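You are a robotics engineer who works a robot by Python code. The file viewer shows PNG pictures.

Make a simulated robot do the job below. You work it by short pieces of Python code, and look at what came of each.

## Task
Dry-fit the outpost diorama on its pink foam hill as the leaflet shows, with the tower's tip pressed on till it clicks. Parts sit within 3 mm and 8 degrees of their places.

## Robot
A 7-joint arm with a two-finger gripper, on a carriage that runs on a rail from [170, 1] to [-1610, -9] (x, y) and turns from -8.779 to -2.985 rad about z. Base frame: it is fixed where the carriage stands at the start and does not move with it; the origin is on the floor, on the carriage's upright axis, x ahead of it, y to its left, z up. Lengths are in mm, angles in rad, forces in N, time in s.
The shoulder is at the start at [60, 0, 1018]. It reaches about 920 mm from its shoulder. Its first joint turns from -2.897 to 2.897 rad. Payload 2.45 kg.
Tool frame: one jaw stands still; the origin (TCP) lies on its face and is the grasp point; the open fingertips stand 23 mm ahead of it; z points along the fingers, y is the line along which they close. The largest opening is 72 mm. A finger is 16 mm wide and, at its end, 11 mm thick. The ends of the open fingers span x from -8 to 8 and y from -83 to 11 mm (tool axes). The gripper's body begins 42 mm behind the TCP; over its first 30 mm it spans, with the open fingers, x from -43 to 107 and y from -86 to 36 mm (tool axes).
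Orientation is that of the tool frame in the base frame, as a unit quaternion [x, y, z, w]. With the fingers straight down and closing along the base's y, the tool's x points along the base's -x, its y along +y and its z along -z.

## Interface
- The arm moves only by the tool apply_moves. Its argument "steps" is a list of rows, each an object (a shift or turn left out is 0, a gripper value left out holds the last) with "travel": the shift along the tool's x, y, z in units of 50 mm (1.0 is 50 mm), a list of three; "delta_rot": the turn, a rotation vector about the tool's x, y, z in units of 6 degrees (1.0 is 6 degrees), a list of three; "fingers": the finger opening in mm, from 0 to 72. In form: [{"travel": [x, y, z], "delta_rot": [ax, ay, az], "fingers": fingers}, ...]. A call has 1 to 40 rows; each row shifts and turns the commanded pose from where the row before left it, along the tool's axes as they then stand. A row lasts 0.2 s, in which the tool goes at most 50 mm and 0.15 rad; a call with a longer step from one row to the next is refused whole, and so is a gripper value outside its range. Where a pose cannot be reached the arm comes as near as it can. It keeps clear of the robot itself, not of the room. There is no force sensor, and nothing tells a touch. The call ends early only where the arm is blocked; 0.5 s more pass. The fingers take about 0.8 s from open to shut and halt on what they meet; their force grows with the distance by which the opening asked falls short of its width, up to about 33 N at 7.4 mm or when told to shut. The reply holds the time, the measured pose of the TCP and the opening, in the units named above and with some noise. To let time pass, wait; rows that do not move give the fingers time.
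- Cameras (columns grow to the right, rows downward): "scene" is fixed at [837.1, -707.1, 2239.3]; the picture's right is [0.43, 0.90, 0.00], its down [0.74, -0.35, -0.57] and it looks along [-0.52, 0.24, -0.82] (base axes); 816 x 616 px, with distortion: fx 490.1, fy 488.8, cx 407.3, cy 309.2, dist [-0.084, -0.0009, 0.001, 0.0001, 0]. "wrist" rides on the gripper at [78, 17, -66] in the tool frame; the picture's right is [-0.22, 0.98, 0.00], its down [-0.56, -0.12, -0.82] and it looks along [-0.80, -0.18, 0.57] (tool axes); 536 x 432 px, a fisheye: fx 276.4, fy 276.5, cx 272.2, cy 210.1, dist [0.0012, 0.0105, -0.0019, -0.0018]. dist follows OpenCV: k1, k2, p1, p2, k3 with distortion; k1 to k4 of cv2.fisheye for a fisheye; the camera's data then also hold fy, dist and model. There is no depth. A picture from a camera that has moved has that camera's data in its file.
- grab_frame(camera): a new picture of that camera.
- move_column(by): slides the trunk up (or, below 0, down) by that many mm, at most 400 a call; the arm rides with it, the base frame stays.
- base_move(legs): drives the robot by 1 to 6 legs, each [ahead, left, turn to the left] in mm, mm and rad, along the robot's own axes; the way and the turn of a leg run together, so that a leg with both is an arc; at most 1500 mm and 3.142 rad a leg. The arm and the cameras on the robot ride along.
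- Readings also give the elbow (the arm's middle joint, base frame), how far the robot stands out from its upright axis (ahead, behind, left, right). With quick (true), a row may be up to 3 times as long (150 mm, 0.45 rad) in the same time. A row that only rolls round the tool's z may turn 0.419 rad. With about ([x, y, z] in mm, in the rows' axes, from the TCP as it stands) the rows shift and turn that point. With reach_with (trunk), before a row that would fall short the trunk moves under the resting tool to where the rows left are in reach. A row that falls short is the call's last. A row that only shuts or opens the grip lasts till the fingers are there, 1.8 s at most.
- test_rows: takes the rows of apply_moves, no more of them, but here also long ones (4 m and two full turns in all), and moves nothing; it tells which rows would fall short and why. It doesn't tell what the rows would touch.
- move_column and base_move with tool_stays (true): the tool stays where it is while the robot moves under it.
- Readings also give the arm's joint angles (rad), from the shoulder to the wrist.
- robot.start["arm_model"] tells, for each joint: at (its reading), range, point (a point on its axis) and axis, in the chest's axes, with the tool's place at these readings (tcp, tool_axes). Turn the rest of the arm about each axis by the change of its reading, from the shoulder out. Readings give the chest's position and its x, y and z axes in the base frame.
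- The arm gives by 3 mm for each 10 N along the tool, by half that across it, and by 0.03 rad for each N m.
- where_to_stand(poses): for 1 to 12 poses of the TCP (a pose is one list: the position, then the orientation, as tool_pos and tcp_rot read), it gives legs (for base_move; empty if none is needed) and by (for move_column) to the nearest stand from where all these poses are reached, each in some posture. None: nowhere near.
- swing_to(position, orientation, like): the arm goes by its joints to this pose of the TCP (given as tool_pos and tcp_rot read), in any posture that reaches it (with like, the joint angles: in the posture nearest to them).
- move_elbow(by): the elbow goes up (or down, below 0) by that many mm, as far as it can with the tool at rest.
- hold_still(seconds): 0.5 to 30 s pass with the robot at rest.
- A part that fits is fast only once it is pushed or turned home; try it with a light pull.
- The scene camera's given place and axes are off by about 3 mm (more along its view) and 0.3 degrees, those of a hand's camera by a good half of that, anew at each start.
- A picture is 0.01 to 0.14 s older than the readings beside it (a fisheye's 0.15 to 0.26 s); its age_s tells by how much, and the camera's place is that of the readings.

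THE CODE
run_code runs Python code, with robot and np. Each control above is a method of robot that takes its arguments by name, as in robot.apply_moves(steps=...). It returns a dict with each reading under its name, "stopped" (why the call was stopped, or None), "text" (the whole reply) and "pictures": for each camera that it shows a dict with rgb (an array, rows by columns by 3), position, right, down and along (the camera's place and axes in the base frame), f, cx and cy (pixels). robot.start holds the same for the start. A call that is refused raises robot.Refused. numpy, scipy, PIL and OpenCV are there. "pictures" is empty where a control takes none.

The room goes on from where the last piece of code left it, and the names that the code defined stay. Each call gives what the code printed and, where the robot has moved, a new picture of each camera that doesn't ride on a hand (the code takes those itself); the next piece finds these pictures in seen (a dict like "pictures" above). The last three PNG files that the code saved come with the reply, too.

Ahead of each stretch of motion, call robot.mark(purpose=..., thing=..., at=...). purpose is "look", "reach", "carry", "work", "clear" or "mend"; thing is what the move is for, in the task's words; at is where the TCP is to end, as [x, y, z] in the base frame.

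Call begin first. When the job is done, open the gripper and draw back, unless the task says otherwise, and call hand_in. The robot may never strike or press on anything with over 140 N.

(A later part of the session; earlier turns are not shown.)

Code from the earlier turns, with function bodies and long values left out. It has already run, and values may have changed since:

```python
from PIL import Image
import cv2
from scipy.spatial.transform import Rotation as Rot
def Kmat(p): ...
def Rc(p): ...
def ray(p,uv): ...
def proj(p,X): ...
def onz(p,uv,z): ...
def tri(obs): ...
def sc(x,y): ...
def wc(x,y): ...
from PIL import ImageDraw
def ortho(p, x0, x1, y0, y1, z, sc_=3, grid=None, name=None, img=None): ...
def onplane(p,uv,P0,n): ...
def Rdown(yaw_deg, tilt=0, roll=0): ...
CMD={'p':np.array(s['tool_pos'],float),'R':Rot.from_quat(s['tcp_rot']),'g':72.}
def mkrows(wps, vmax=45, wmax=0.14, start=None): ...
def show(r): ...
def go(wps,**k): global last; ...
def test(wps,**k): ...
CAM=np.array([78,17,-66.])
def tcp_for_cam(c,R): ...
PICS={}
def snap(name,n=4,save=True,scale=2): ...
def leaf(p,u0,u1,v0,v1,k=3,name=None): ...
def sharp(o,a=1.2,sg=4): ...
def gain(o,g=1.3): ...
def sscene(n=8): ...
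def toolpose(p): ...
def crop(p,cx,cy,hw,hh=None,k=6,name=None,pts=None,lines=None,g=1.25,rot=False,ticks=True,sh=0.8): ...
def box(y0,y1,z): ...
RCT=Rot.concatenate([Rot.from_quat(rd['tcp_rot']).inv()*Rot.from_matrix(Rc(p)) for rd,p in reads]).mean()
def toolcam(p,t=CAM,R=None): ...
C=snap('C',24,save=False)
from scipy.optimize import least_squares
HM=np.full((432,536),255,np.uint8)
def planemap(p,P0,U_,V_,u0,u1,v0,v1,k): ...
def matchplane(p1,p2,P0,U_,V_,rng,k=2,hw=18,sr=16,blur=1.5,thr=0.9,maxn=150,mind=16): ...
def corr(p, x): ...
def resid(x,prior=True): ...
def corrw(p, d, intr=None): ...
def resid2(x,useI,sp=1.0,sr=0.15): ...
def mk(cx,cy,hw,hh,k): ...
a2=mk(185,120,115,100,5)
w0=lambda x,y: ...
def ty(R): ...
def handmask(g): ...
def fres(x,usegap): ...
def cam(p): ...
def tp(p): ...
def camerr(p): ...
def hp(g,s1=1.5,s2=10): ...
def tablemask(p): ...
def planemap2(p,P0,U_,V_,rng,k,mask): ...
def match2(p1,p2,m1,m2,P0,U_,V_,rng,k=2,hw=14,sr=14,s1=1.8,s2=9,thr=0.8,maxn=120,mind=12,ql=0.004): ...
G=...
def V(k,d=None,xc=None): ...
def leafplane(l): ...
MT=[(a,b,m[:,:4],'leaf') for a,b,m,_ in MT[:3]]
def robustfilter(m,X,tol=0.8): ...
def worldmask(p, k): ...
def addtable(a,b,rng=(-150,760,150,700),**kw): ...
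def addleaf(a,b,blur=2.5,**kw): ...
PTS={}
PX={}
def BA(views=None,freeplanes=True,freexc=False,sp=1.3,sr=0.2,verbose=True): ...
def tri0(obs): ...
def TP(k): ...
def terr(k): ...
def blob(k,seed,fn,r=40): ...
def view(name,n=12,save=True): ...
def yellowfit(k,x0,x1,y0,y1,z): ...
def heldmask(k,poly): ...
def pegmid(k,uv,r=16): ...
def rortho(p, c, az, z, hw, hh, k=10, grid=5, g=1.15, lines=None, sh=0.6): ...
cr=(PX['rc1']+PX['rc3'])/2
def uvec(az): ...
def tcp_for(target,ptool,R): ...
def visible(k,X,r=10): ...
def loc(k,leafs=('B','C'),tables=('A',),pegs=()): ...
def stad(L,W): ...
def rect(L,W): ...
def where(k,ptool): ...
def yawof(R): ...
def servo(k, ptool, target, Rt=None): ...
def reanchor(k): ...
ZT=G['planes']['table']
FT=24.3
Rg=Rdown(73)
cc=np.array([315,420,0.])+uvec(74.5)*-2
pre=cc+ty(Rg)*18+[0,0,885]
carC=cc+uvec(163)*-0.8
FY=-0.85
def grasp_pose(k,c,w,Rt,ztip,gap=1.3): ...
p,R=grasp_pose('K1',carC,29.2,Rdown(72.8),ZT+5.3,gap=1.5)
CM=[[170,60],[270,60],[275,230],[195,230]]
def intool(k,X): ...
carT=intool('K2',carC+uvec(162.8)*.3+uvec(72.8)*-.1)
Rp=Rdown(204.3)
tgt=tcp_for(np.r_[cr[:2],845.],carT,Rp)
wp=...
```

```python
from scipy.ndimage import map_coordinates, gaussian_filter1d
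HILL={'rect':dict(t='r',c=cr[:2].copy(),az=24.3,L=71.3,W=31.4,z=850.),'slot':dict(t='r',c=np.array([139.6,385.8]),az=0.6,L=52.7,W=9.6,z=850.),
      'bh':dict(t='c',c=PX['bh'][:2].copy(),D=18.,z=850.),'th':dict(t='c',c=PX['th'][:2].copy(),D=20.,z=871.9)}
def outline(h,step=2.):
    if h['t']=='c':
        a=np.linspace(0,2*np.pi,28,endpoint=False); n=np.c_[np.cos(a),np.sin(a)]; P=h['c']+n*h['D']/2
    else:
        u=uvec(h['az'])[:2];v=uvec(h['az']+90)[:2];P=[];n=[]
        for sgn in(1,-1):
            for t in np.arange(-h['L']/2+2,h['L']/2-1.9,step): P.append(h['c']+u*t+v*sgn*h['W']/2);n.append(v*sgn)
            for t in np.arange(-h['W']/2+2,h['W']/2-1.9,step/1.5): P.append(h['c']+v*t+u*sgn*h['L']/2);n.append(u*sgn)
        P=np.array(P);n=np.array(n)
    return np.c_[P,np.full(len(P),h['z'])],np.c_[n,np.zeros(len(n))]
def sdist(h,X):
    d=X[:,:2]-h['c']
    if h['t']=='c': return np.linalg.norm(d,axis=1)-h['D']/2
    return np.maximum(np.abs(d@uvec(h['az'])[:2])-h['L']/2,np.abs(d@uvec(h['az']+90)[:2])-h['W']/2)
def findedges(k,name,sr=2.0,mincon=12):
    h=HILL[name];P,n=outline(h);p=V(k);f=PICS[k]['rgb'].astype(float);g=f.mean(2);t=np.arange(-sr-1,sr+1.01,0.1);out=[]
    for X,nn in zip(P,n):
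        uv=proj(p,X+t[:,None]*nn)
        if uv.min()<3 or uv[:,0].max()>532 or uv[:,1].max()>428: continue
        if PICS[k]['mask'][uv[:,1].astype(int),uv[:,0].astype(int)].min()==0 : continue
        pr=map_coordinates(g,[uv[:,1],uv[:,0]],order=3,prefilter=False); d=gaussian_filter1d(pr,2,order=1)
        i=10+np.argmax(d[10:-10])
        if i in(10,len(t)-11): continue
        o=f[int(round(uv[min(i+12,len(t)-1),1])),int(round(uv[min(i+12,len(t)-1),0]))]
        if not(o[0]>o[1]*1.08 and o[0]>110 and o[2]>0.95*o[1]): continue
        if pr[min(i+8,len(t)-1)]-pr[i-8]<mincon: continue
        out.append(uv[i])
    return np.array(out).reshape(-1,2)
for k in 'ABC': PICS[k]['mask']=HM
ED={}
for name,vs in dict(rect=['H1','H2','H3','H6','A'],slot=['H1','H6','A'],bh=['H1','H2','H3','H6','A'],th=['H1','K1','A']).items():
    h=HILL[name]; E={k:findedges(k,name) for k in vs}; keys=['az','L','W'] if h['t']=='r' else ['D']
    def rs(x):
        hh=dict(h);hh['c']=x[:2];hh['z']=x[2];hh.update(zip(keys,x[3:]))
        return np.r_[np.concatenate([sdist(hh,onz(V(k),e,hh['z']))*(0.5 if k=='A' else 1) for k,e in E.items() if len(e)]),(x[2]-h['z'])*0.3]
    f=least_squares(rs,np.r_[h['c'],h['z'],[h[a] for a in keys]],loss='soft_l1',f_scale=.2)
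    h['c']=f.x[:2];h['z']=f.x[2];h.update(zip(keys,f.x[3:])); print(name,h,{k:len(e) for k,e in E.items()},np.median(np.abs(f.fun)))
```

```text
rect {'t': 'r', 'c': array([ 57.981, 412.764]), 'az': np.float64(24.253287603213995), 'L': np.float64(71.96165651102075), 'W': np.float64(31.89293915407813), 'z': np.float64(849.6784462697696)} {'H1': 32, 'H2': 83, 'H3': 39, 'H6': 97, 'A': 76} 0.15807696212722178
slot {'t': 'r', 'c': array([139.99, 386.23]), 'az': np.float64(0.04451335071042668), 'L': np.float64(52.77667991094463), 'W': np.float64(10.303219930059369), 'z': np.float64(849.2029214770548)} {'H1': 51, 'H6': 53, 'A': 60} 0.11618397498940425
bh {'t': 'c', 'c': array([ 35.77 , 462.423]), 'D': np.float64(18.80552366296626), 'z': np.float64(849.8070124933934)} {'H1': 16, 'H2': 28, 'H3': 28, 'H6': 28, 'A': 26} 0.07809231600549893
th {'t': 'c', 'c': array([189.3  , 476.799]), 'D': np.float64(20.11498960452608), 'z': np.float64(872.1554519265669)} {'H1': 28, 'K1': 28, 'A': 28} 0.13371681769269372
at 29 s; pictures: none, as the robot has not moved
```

```python
def solve(k,edges=(),pts=None,sp=1.5,sr=0.25):
    ms=[]
    for a,b,m,t in MT:
        if k not in(a,b): continue
        o,uvo,uvk=(b,m[:,2:4],m[:,:2]) if a==k else (a,m[:,:2],m[:,2:4])
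        if t=='leaf': P0,n,_,_=leafplane(G['leaf']); X=onplane(V(o),uvo,P0,n)
        else: X=onz(V(o),uvo,G['planes'][t])
        ms.append((X,uvk,0.25*max(1,np.sqrt(len(X)/25)),t+':'+o))
    P=[(PX[n],o[k]) for n,o in PTS.items() if k in o and n in PX]
    if P: ms.append((np.array([a for a,b in P]),np.array([b for a,b in P]),0.35,'pts'))
    base=corr(PICS[k],G['xc'])
    def res(d,parts=False):
        p=corrw(base,d); out=[((proj(p,X)-uv)/sg).ravel() for X,uv,sg,_ in ms]
        out+= [sdist(HILL[n],onz(p,e,HILL[n]['z']))/0.3 for n,e in ED.get(k,{}).items() if len(e)]
        if parts: return out
        return np.concatenate([e/(1+(e/2)**2)**.25 for e in out]+[d/[sp,sp,sp,sr,sr,sr]])
    f=least_squares(res,G['d'][k]); G['d'][k]=f.x
    sd=np.sqrt(np.diag(np.linalg.inv(f.jac.T@f.jac)))
    names=[m[3] for m in ms]+[n for n,e in ED.get(k,{}).items() if len(e)]
    return f.x,sd,[(n,len(e),round(float(np.median(np.abs(e))),2)) for n,e in zip(names,res(f.x,True))]
def loc(k,leafs=(),tables=(),pegs=(),edges=()):
    for b in leafs: addleaf(k,b,2.5)
    for b in tables: addtable(b,k,sr=14)
    solve(k)
    for it,srch in enumerate((3.5,1.8,1.0)):
        for n in pegs:
            uv=visible(k,PX[n])
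            if uv is not None and it<2:
                try:
                    o=pegmid(k,uv,28)
                    if np.linalg.norm(o-uv)<(7,2)[it]: PTS[n][k]=o
                    else: PTS[n].pop(k,None)
                except Exception as ex_: pass
        ED[k]={n:findedges(k,n,srch) for n in edges}
        o=solve(k)
    print(k,*o); print('true-cmd',*terr(k))
def overlay(k,extra=(),name='ov.png',box=None,K=2,g=1.2):
    p=V(k); Ls=[proj(p,np.vstack([hullpts(h),hullpts(h)[:1]])) for h in HILL.values()]+[proj(p,e) for e in extra]
    pts=[proj(p,PX[n])[0] for n in('pa1','pa2','pg1','pg2','pT')]
    b=box or (268,216,268,216); return crop(PICS[k],*b,K,name,pts=pts,lines=Ls,g=g,sh=0.4)
def hullpts(h):
    if h['t']=='c': return outline(h)[0]
    return place(dense(rect(h['L'],h['W'])),h['c'],h['az'],h['z'])
def dense(P,n=6): 
    P=np.array(P,float); return np.vstack([np.linspace(a,b,n,endpoint=False) for a,b in zip(P[:-1],P[1:])]+[P[-1:]])
def place(P,c,az,z): return np.array([c[0],c[1],z])+np.outer(P[:,0],uvec(az))+np.outer(P[:,1],uvec(az+90))
loc('K3',(),('H2','H6','A'),('pa1','pa2'),('rect','slot','bh'))
ct=where('K3',carT); print(ct-np.r_[HILL['rect']['c'],845],yawof(TP('K3')[1]))
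overlay('K3',[place(dense(rect(69,29.2)),ct,yawof(TP('K3')[1]),ct[2])],box=(220,110,135,110),K=5);
```

```text
table H2 K3 12 10 [-1.717 -1.302]
table H6 K3 10 8 [-1.702 -1.731]
table A K3 6 0 
K3 [ 2.119  0.728 -0.124  0.186  0.042  0.099] [0.213 0.144 0.153 0.043 0.087 0.027] [('table:H2', 20, 0.56), ('table:H6', 16, 1.11), ('pts', 4, 1.13), ('rect', 31, 0.02), ('slot', 9, 1.35), ('bh', 28, 0.66)]
true-cmd [0.328 0.227 1.994] [ 0.338  0.227 -0.058]
[-0.054  0.119 34.104] -155.75796628614813
at 29 s; pictures: ov.png
```

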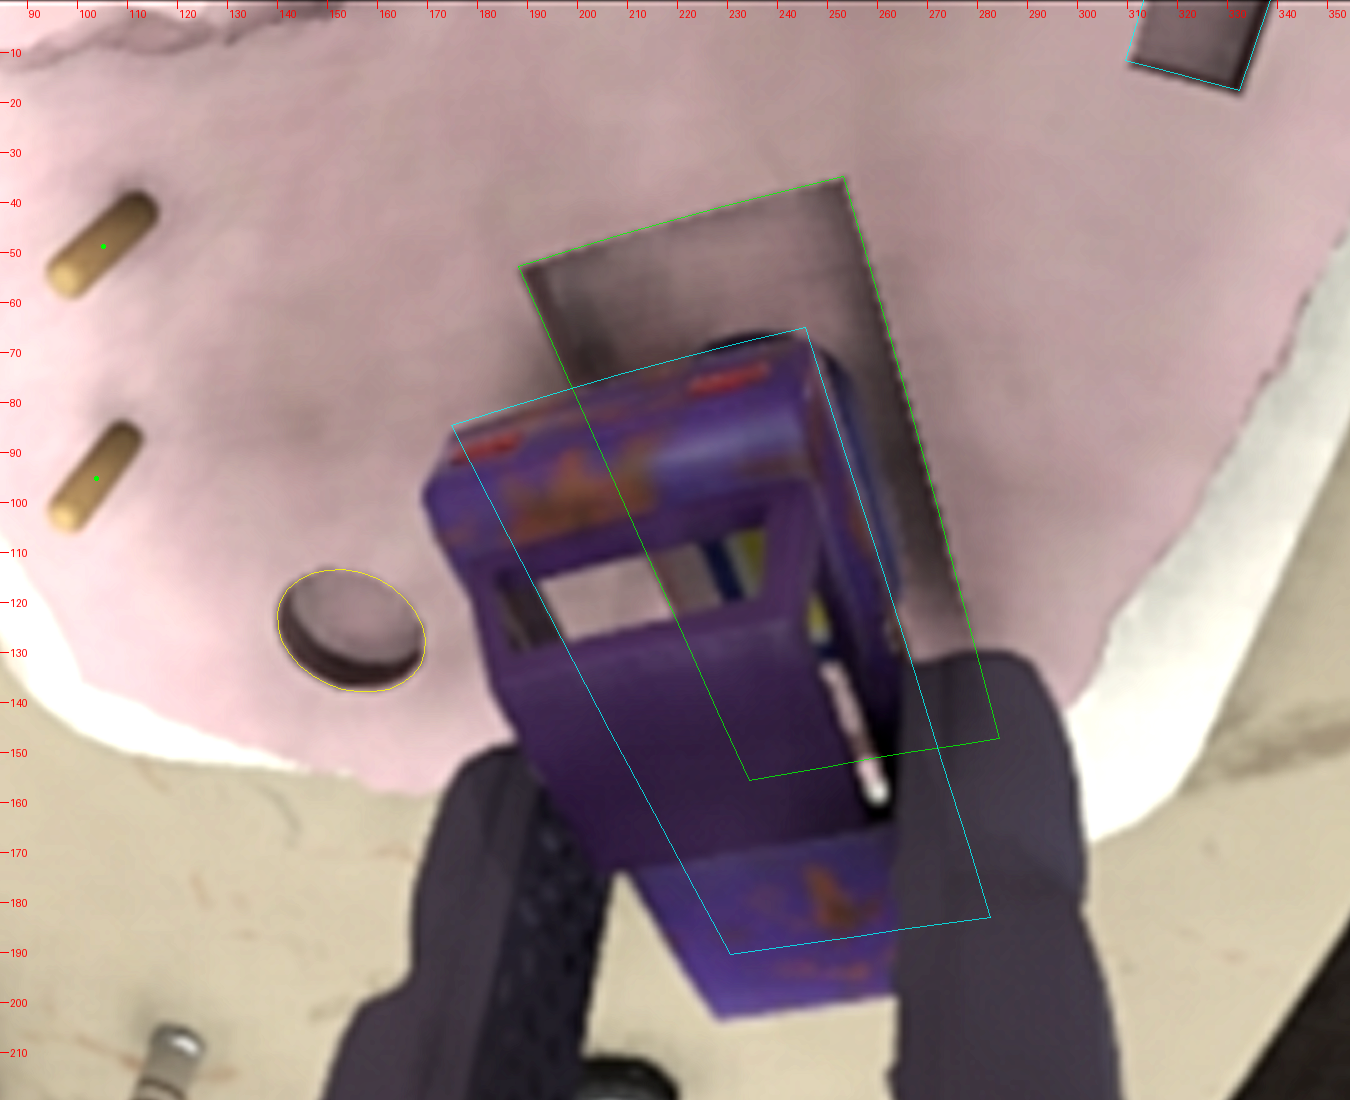

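```python
def TC(): return toolcam(C,CAM+G['xc'][:3],RCT*Rot.from_rotvec(np.radians(G['xc'][3:])))
foot=dense(rect(69,29.2)); footT=np.c_[foot,np.zeros(len(foot))]+carT
Image.fromarray(np.hstack([np.array(crop(PICS[k],222,135,58,78,6,lines=[proj(TC(),footT)],g=1.6)) for k in('K2','K3')])).save('t.png')
```

```text
at 29 s; pictures: t.png
```

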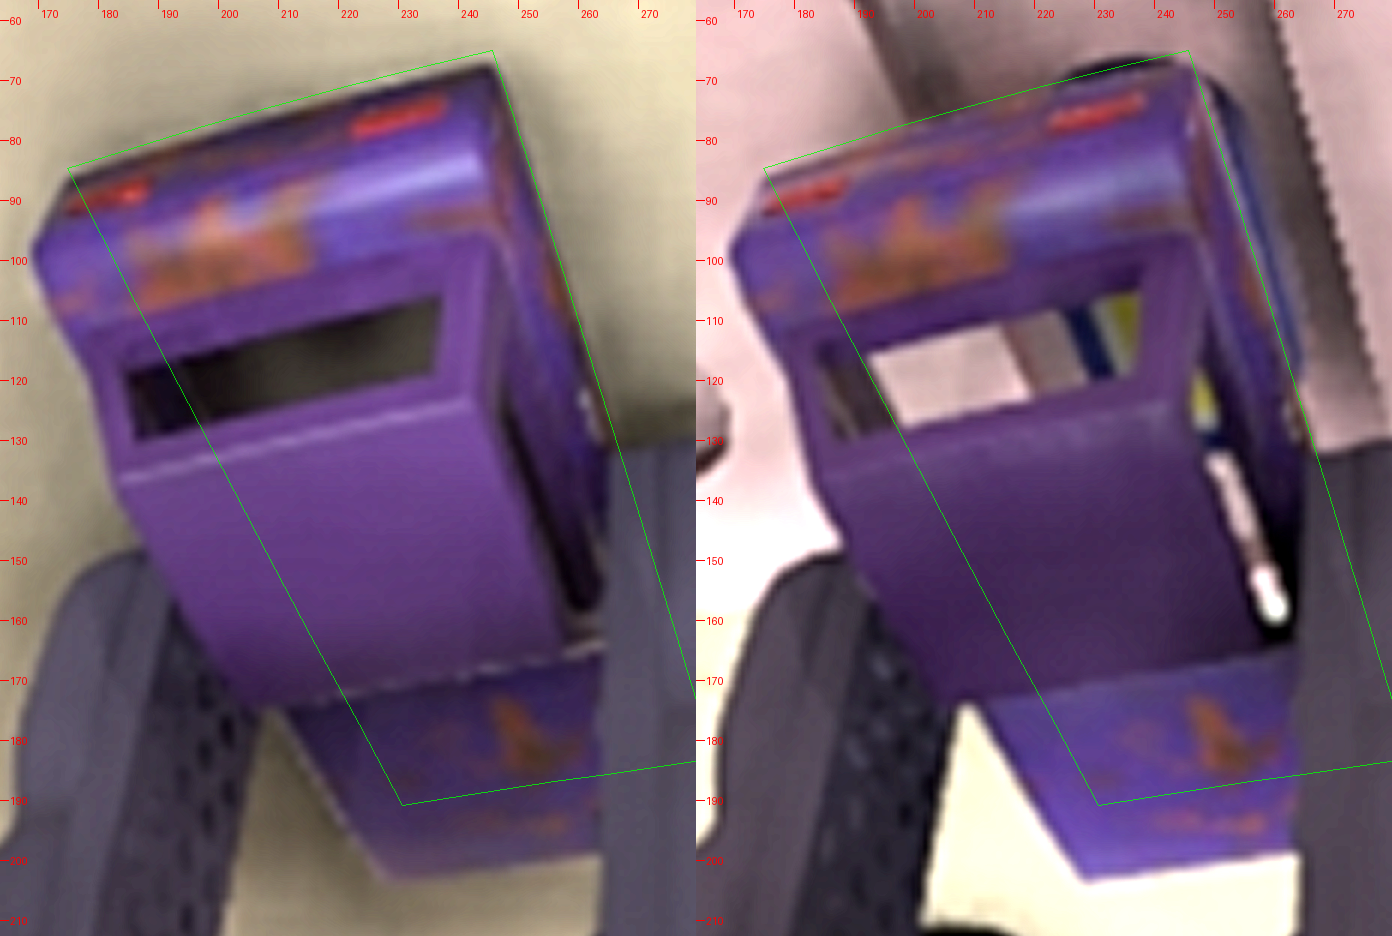

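```python
carT=carT+[-0.3,0,0]; rcC=np.r_[HILL['rect']['c'],0]
p,R=servo('K3',carT,rcC+[0,0,855],Rdown(204.25))
go([(p,R)],vmax=12)
K4=view('K4'); heldmask('K4',CM); loc('K4',(),('K3',),('pa1','pa2'),('rect','slot','bh'))
ct=where('K4',carT); print(ct-rcC,yawof(TP('K4')[1]))
```

```text
t 29.4 pos [62.8, 398.9, 883.6] err [-1.236  0.653  0.693] rot err deg [ 0.091  0.291 -0.183] grip 29.2 stopped None 
  q [-1.068, 0.623, 0.634, 2.208, -0.895, 0.623, -1.452] elbow [166.8, 242.9, 1327.5]
table K3 K4 9 8 [-1.186  0.542]
K4 [ 0.809  0.761  1.037 -0.215 -0.174  0.119] [0.127 0.146 0.144 0.051 0.05  0.031] [('table:K3', 16, 0.53), ('pts', 4, 0.94), ('slot', 16, 0.3), ('bh', 23, 0.39)]
true-cmd [0.93  0.35  1.264] [-0.204  0.137 -0.2  ]
[  0.684  -0.146 854.126] -155.89173740548713
at 29 s; pictures: scene, K4.png
```

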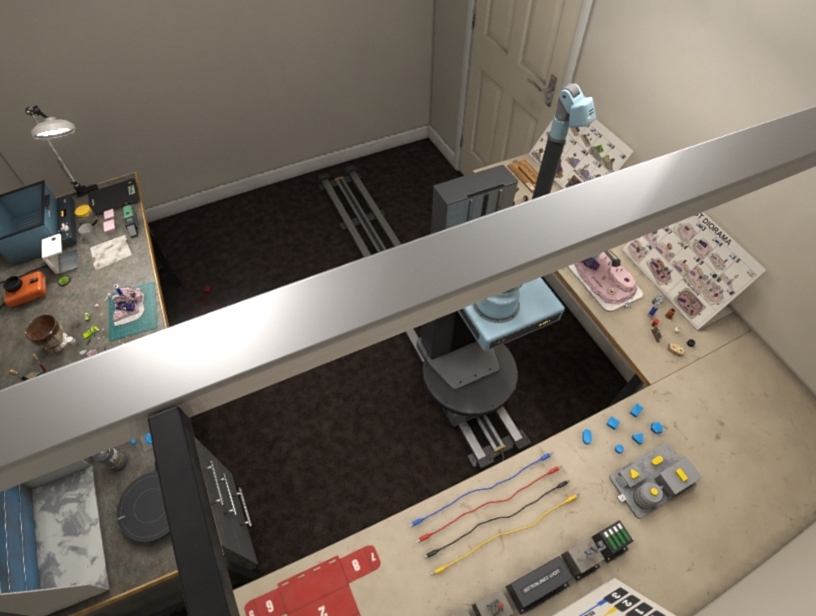

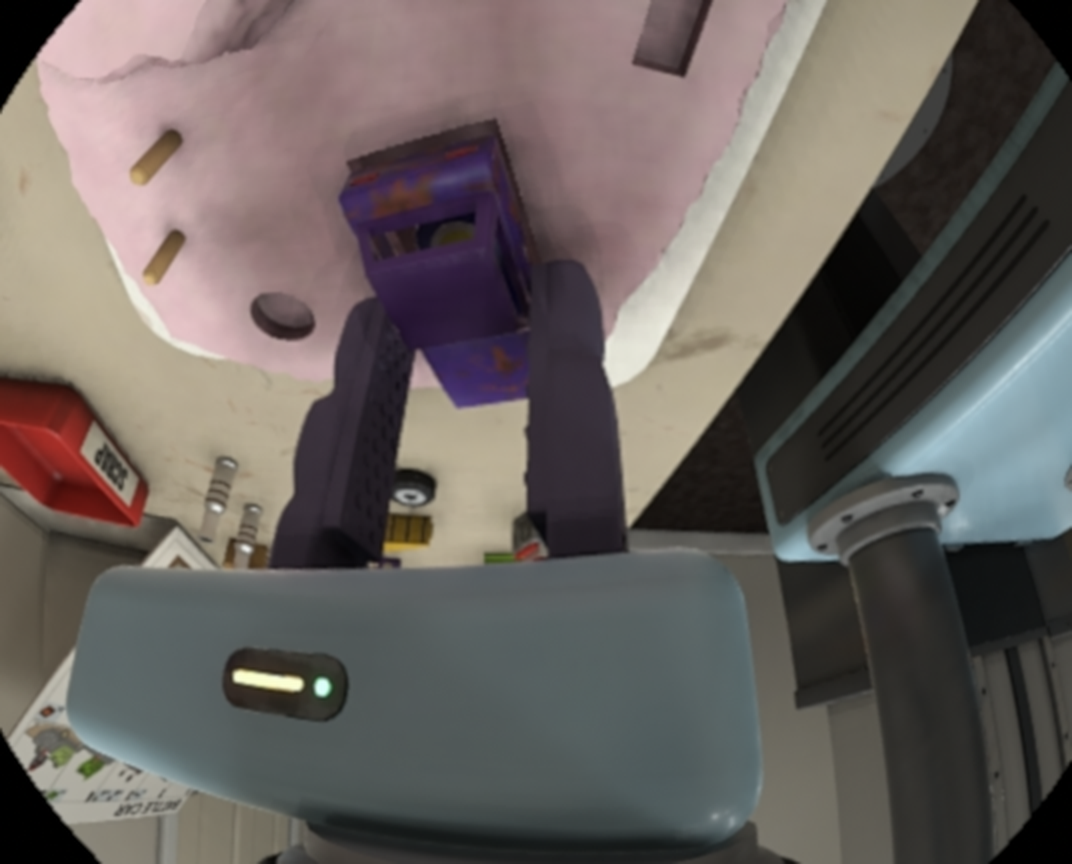

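```python
p,R=servo('K4',carT,rcC+[0,0,844.8])
go([(p+[0,0,6],None),(p,None)],vmax=4)
K5=view('K5'); heldmask('K5',CM); loc('K5',(),('K4',),('pa1','pa2'),('slot','bh'))
ct=where('K5',carT); print(ct-rcC,yawof(TP('K5')[1]))
Image.fromarray(np.hstack([np.array(crop(PICS[k],222,130,58,83,6,lines=[proj(TC(),footT),proj(V(k),hullpts(HILL['rect']))],g=1.7)) for k in('K4','K5')])).save('t.png')
```

```text
t 30.3 pos [63.6, 397.3, 873.1] err [ 0.248 -1.092 -0.48 ] rot err deg [ 0.091  0.29  -0.295] grip 29.2 stopped None 
  q [-1.087, 0.641, 0.607, 2.213, -0.916, 0.593, -1.417] elbow [166.0, 247.8, 1327.5]
table K4 K5 8 6 [-0.755 -0.17 ]
K5 [ 1.535  0.293  0.878  0.194 -0.113  0.26 ] [0.126 0.137 0.138 0.05  0.053 0.032] [('table:K4', 12, 0.39), ('pts', 4, 0.76), ('slot', 18, 0.29), ('bh', 19, 0.33)]
true-cmd [1.313 0.771 1.534] [ 0.108  0.199 -0.035]
[  0.311   0.566 845.153] -155.72680440200364
at 30 s; pictures: scene, K5.png, t.png
```

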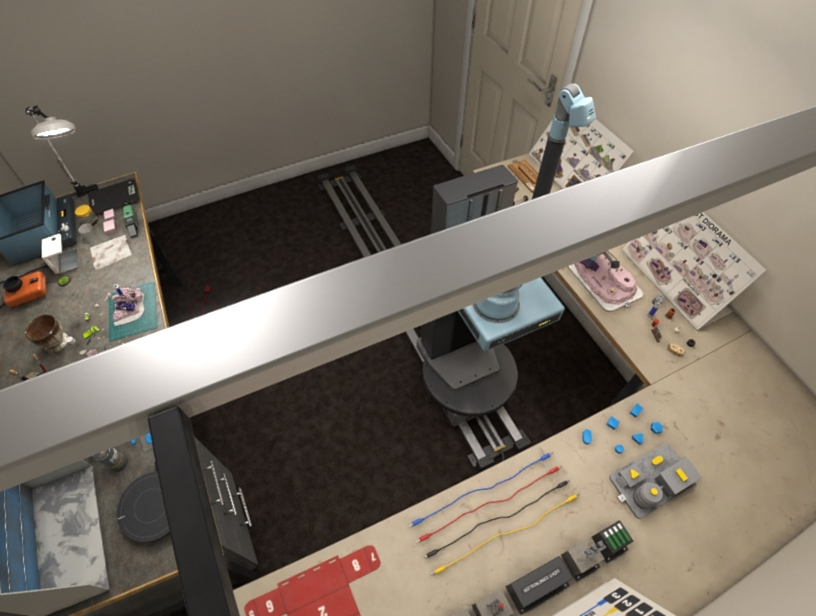

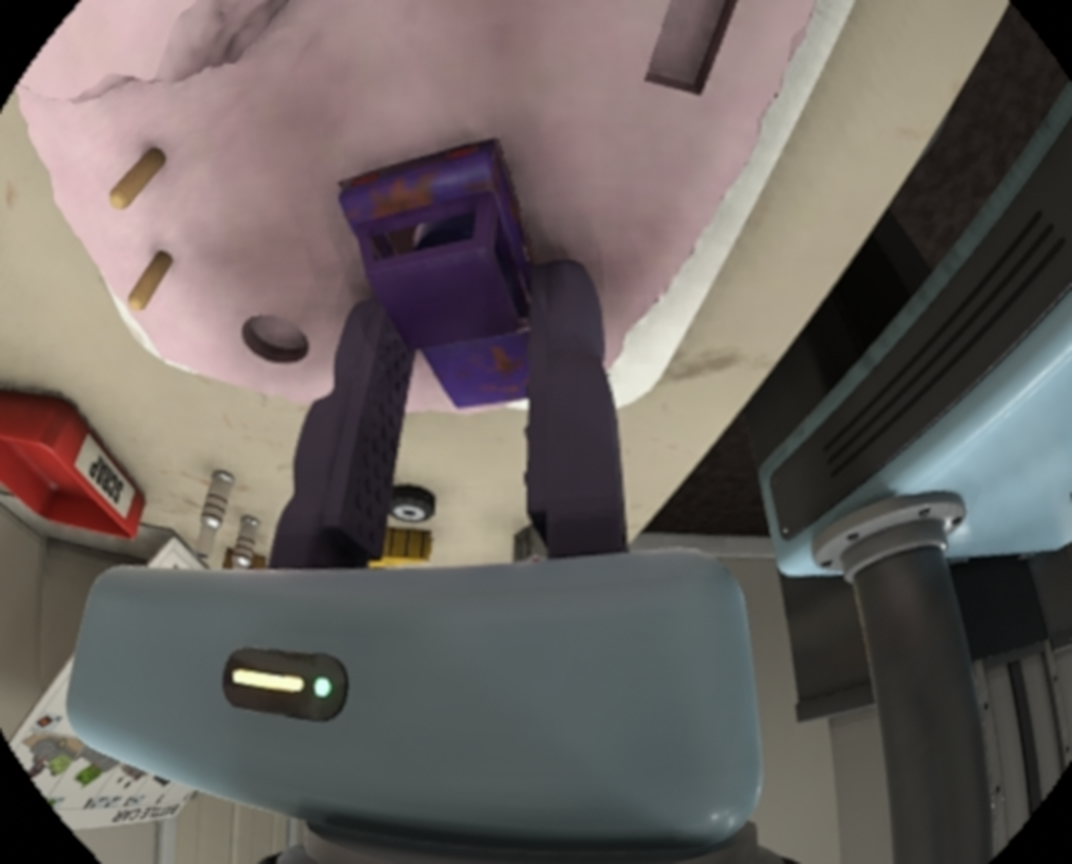

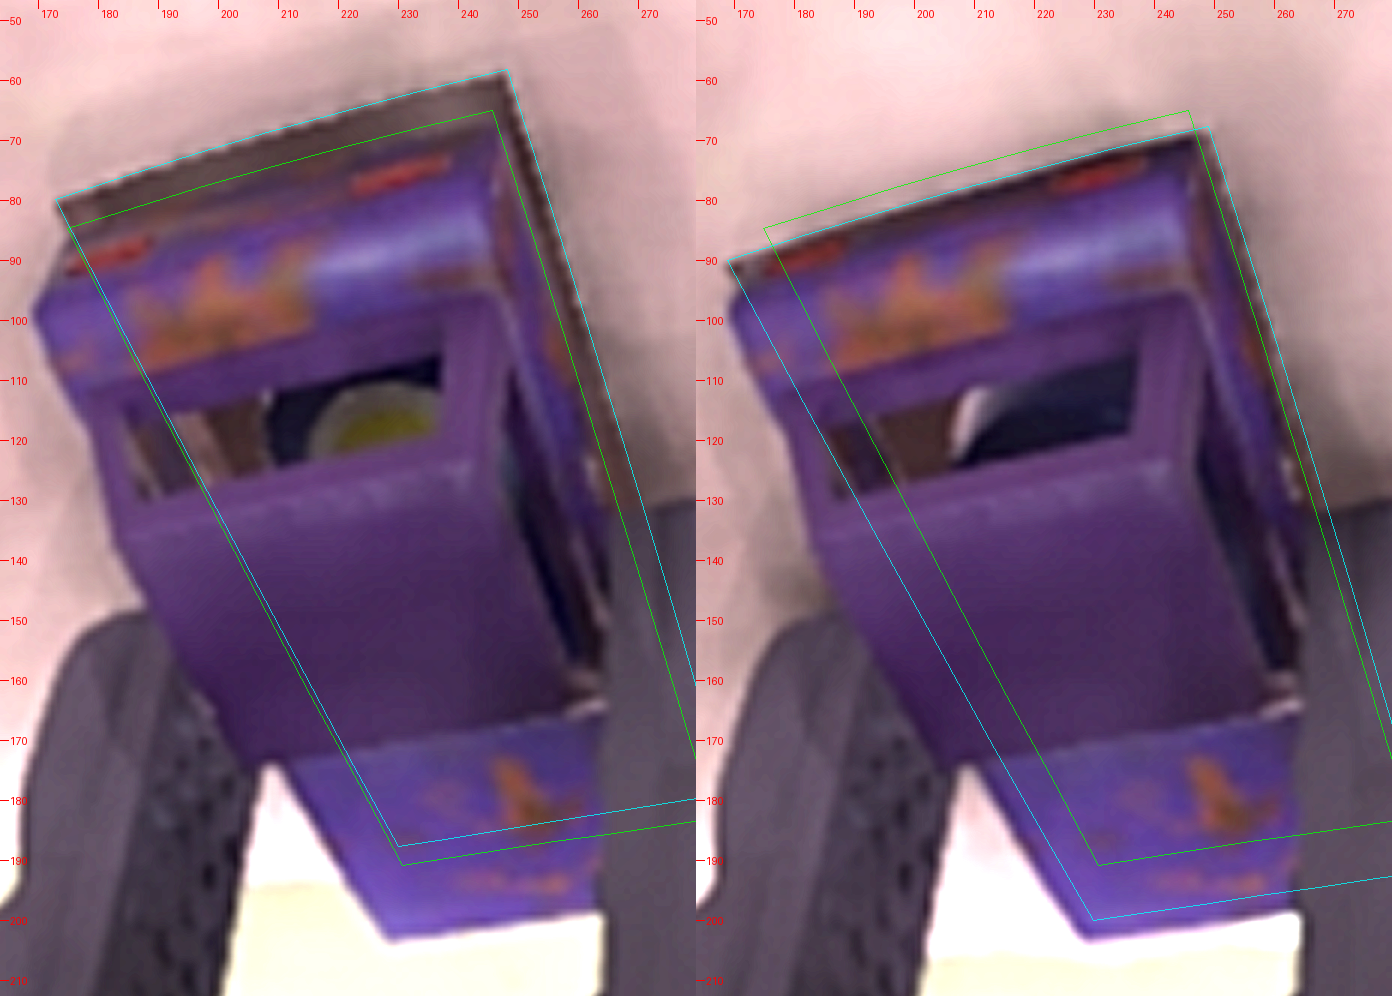

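```python
def sideview(k,c,z0,z1,hw,K=8,g=1.5,grid=5,lines=None):
    # picture on the upright plane through c that faces the camera
    p=V(k) if isinstance(k,str) else k; d=np.array([c[0],c[1],0])-p['position']*[1,1,0]; d/=np.linalg.norm(d); u=np.array([d[1],-d[0],0])
    us=(np.arange(2*hw*K)+.5)/K-hw; zs=z1-(np.arange((z1-z0)*K)+.5)/K; U,Z=np.meshgrid(us,zs)
    X=np.array([c[0],c[1],0])+U.reshape(-1,1)*u+Z.reshape(-1,1)*[0,0,1]
    uv=proj(p,X).astype(np.float32).reshape(U.shape+(2,))
    im=Image.fromarray(gain(sharp(cv2.remap(p['rgb'],uv[...,0],uv[...,1],cv2.INTER_CUBIC),.6,K*.7),g)); dr=ImageDraw.Draw(im,'RGBA')
    for x in np.arange(-(hw//grid)*grid,hw,grid): dr.line([((x+hw)*K,0),((x+hw)*K,im.size[1])],fill=(0,255,255,130 if x==0 else 45)); dr.text(((x+hw)*K+2,2),str(x),fill=(255,0,0,255))
    for z in np.arange(np.ceil(z0/grid)*grid,z1,grid): dr.line([(0,(z1-z)*K),(im.size[0],(z1-z)*K)],fill=(0,255,255,45)); dr.text((2,(z1-z)*K+1),str(int(z)),fill=(255,0,0,255))
    for L in lines or []:
        uv_=proj(p,L); Xp=onplane(p,uv_,[c[0],c[1],0],d)-[c[0],c[1],0]; dr.line([((a+hw)*K,(z1-b)*K) for a,b in zip(Xp@u,Xp[:,2])],fill=(0,255,0,170))
    dr.text((hw*K-10,im.size[1]-12),(k if isinstance(k,str) else '')+' u=(%.2f,%.2f)'%(u[0],u[1]),fill=(255,255,255,255))
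    return np.array(im)
tw,e=tri([(V('A'),a2(906,888)),(V('L1'),w0(847,519)),(V('L2'),w0(877,625)),(V('L3'),w0(886,669))]); print(tw,e)
Image.fromarray(np.hstack([sideview(k,tw,805,915,16,9) for k in('A','L1','L2','L3')])).save('t.png')
tp_,e=tri([(V('A'),a2(581,868)),(V('L1'),w0(645,490)),(V('K1'),w0(420,534))]); print(tp_,e)
Image.fromarray(np.hstack([sideview(k,tp_,805,865,16,12) for k in('A','L1','K1')])).save('t2.png')
```

```text
[331.4   489.48  896.113] [array([ 0.45, -0.56]), array([ 0.32, -0.01]), array([-0.69,  0.09]), array([-0.16,  0.59])]
[425.054 532.693 851.366] [array([ 0.23, -0.42]), array([-0.23,  0.5 ]), array([-0.04,  0.01])]
at 30 s; pictures: t.png, t2.png
```

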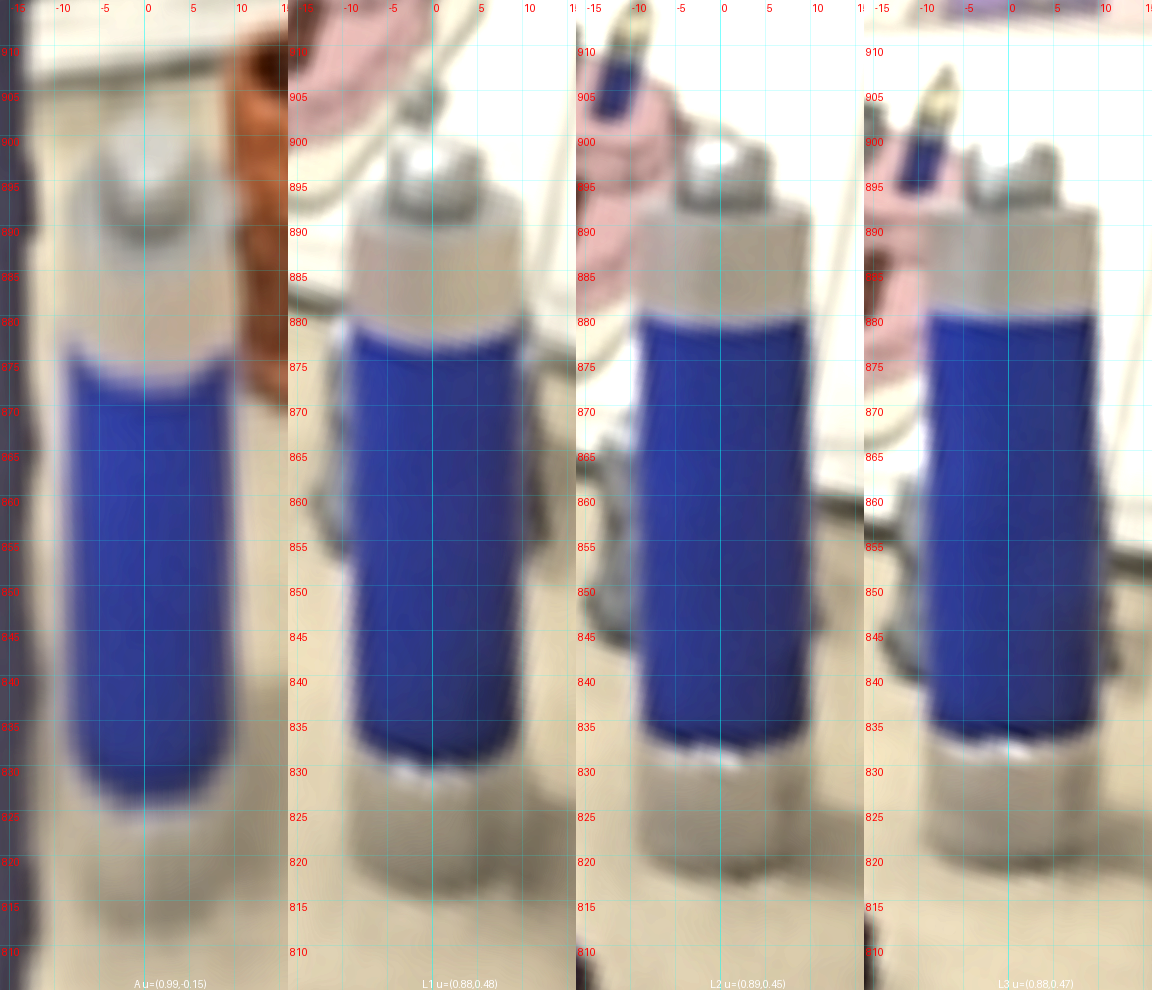

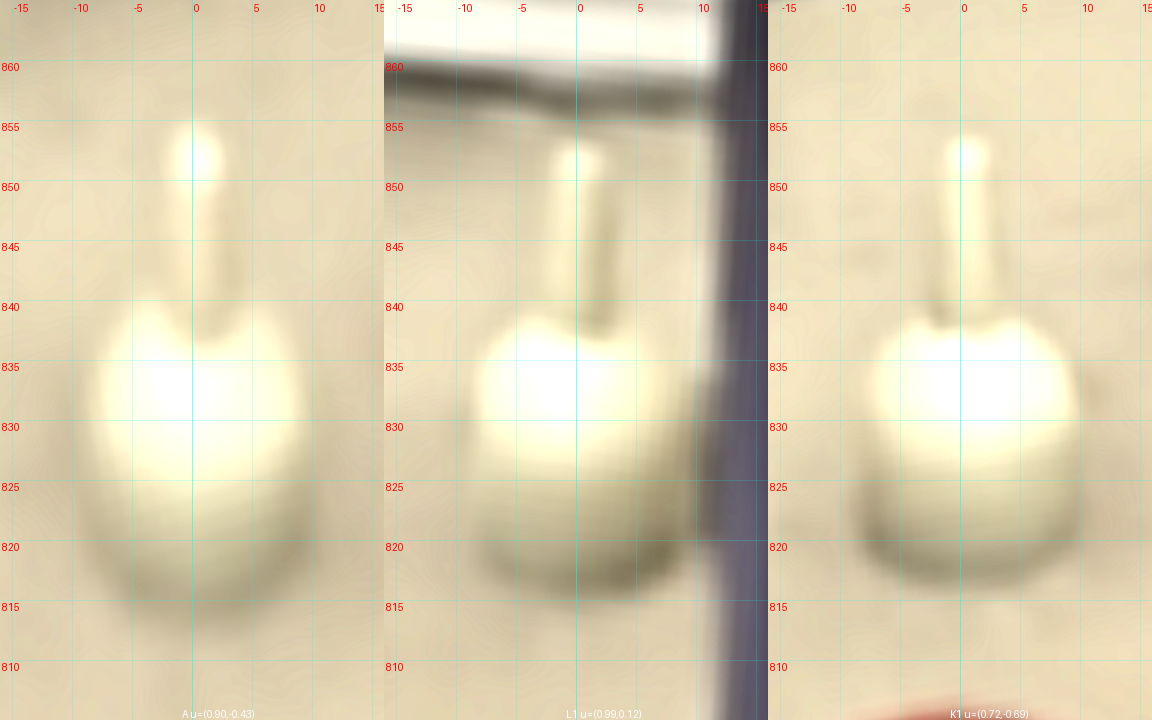

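```python
reanchor('K5')
robot.mark(purpose='clear',thing='purple vehicle',at=(CMD['p']+[0,0,60]).tolist())
go([(None,None,36),(CMD['p']+ty(CMD['R'])*1.5+[0,0,12],None),(CMD['p']+ty(CMD['R'])*1.5+[4,0,58],Rdown(197),None,25)])
twC=np.array([331.7,489.5,0]); Rg=Rdown(110); pre=twC+ty(Rg)*12+[0,0,940]
robot.mark(purpose='reach',thing='tower',at=(pre*[1,1,0]+[0,0,892]).tolist())
go([((200,440,955),Rdown(150),32),(pre+[-12,-4,12],Rdown(112),32),(pre,Rg,32,15)])
T1=view('T1'); loc('T1',('B','C'),('A','K1','L1'),(),('th',))
```

```text
t 31.8 pos [67.4, 396.9, 931.0] err [-1.883 -0.896 -2.12 ] rot err deg [-0.13   0.096 -0.318] grip 36.4 stopped None 
  q [-0.983, 0.522, 0.721, 2.19, -0.777, 0.733, -1.494] elbow [162.7, 204.9, 1356.6]
t 34.9 pos [319.8, 484.5, 938.1] err [-0.624 -0.896 -1.9  ] rot err deg [-0.282  0.197 -0.05 ] grip 32.3 stopped None 
  q [-0.853, 0.703, 0.344, 1.632, -0.557, 1.002, -0.876] elbow [239.7, 227.2, 1302.1]
leaf T1 B 44 44 [-0.663  0.139]
leaf T1 C 62 62 [-0.405  0.034]
table A T1 9 0 
table K1 T1 10 6 [-0.369 -0.05 ]
table L1 T1 15 12 [-1.148  1.075]
T1 [-0.032 -0.983  1.054 -0.111 -0.051 -0.044] [0.172 0.101 0.123 0.035 0.022 0.026] [('leaf:B', 88, 0.16), ('leaf:C', 124, 0.13), ('table:K1', 12, 2.12), ('table:L1', 24, 0.61), ('th', 28, 0.33)]
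true-cmd [-0.947 -2.209 -0.781] [-0.116  0.119  0.036]
at 35 s; pictures: scene, T1.png
```

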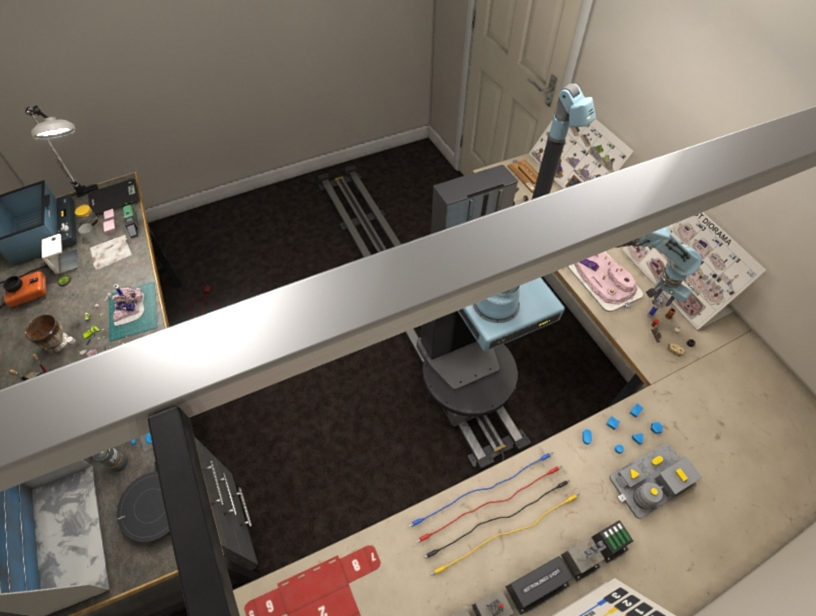

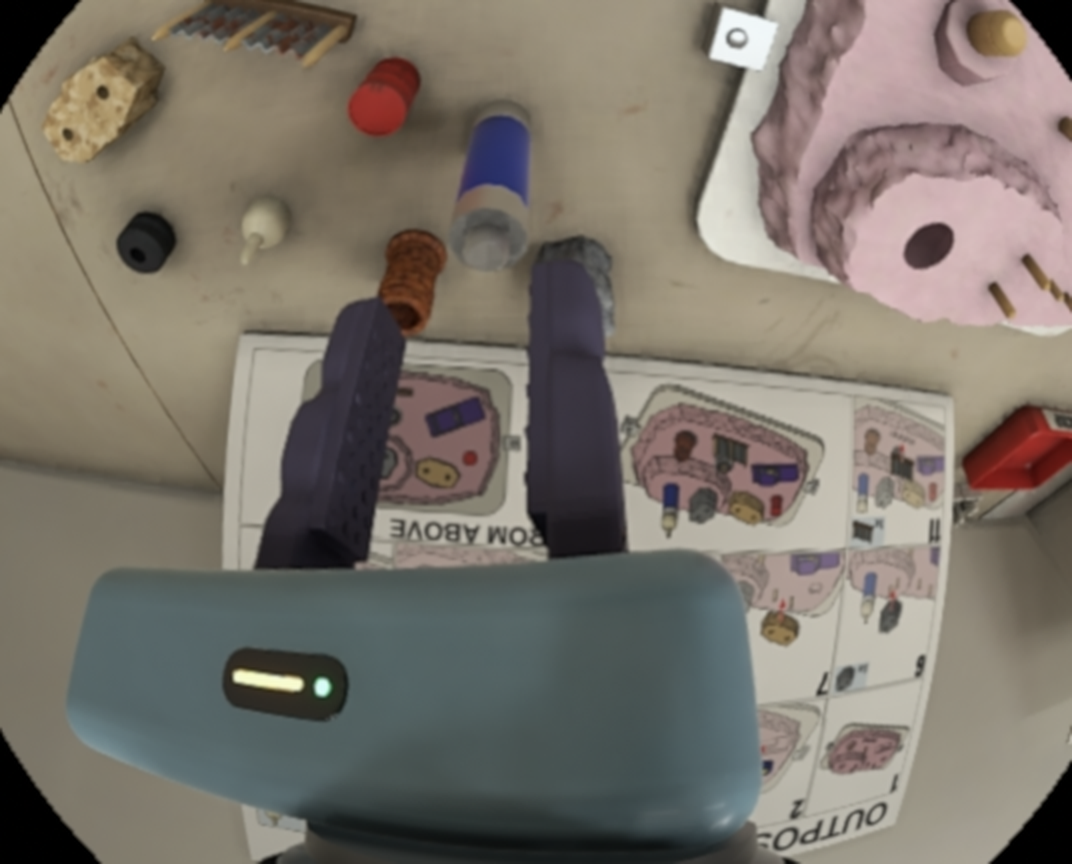

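```python
def circ(c,D,z,n=36): 
    a=np.linspace(0,2*np.pi,n+1); return np.c_[c[0]+D/2*np.cos(a),c[1]+D/2*np.sin(a),np.full(n+1,z)]
def cylviews(c,rings,ks,K=8,hw=30,hh=None,g=1.3,name='t.png',zc=None):
    ims=[]
    for k in ks:
        p=V(k); uv=proj(p,[c[0],c[1],zc or np.mean([r[1] for r in rings])])[0]
        ims.append(np.array(crop(PICS[k],uv[0],uv[1],hw,hh or hw,K,lines=[proj(p,circ(c,D,z)) for D,z in rings],g=g)))
    Image.fromarray(np.hstack(ims)).save(name)
twC=np.array([331.6,489.6,0])
cylviews(twC,[(18.4,ZT),(18.4,ZT+14),(18.4,881),(18.4,891.3),(10.5,898.5)],['T1','A','L1'],8,28,52)
```

```text
at 35 s; pictures: t.png
```

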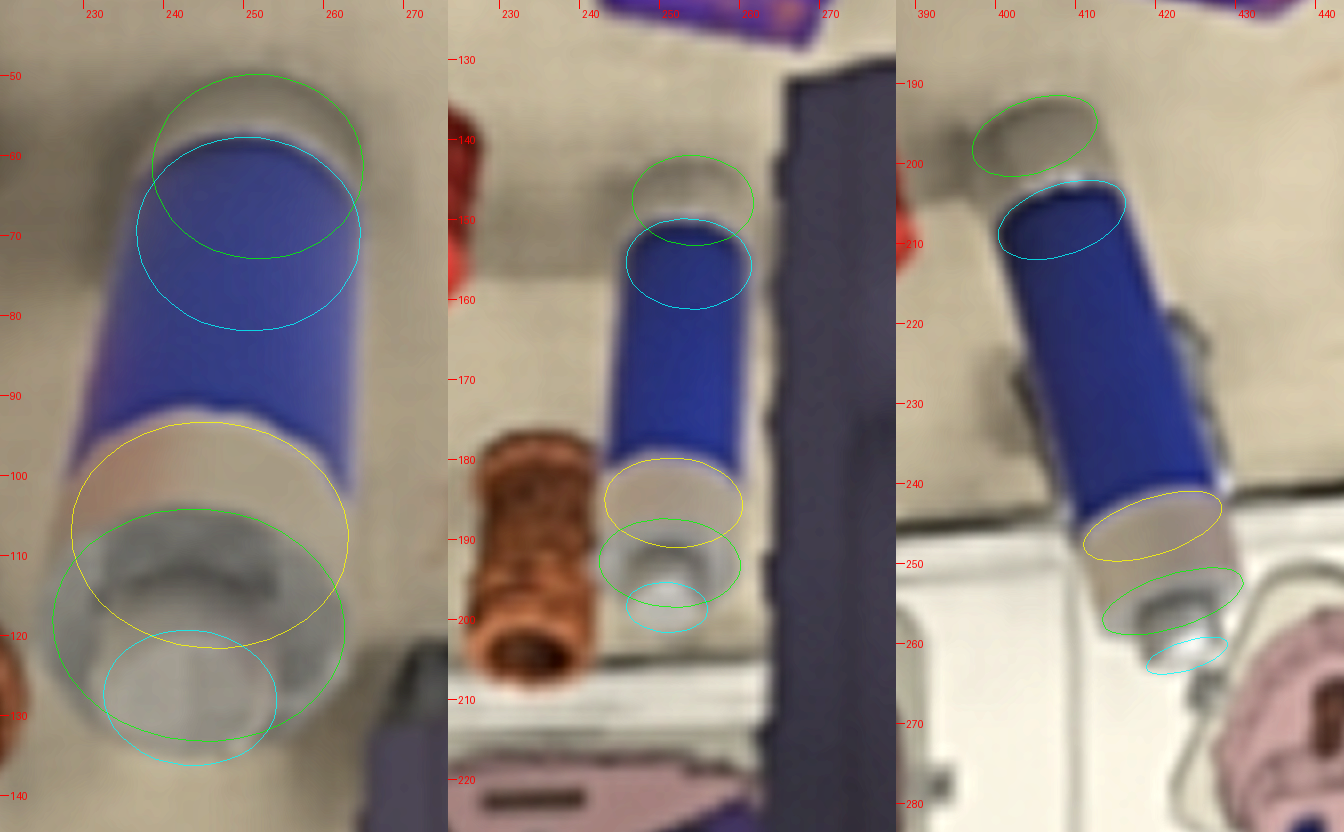

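```python
p,R=grasp_pose('T1',twC+[.1,0,0],18.8,Rdown(110),869,gap=1.2)
go([(p+[0,0,25],R,None,14),(p,R,None,13),(None,None,14.5)])
T2=view('T2'); TM=[[212,60],[270,60],[275,230],[200,230]]; heldmask('T2',TM); loc('T2',('B','T1'),('T1','L1'),(),('th',))
cylviews(twC,[(18.4,ZT),(18.4,ZT+14),(18.8,880.3),(18.8,891.3),(10.5,898.5)],['T2'],7,45,72)
```

```text
t 36.8 pos [319.8, 487.4, 891.7] err [-2.087 -0.493 -2.381] rot err deg [-0.078  0.374 -0.493] grip 18.8 stopped None 
  q [-0.871, 0.78, 0.321, 1.646, -0.559, 0.899, -0.812] elbow [250.5, 246.6, 1280.9]
leaf T2 B 40 40 [-0.24  -1.679]
leaf T2 T1 86 86 [-0.095 -1.747]
table T1 T2 30 22 [-0.707  2.444]
table L1 T2 10 7 [-0.427  2.573]
T2 [ 0.557 -1.62  -0.507 -0.085 -0.127  0.001] [0.144 0.063 0.083 0.026 0.015 0.022] [('leaf:B', 80, 0.18), ('leaf:T1', 172, 0.1), ('table:T1', 44, 0.72), ('table:L1', 14, 0.57), ('th', 28, 0.33)]
true-cmd [-1.432 -1.271 -1.545] [-0.245  0.207 -0.401]
at 37 s; pictures: scene, T2.png, t.png
```

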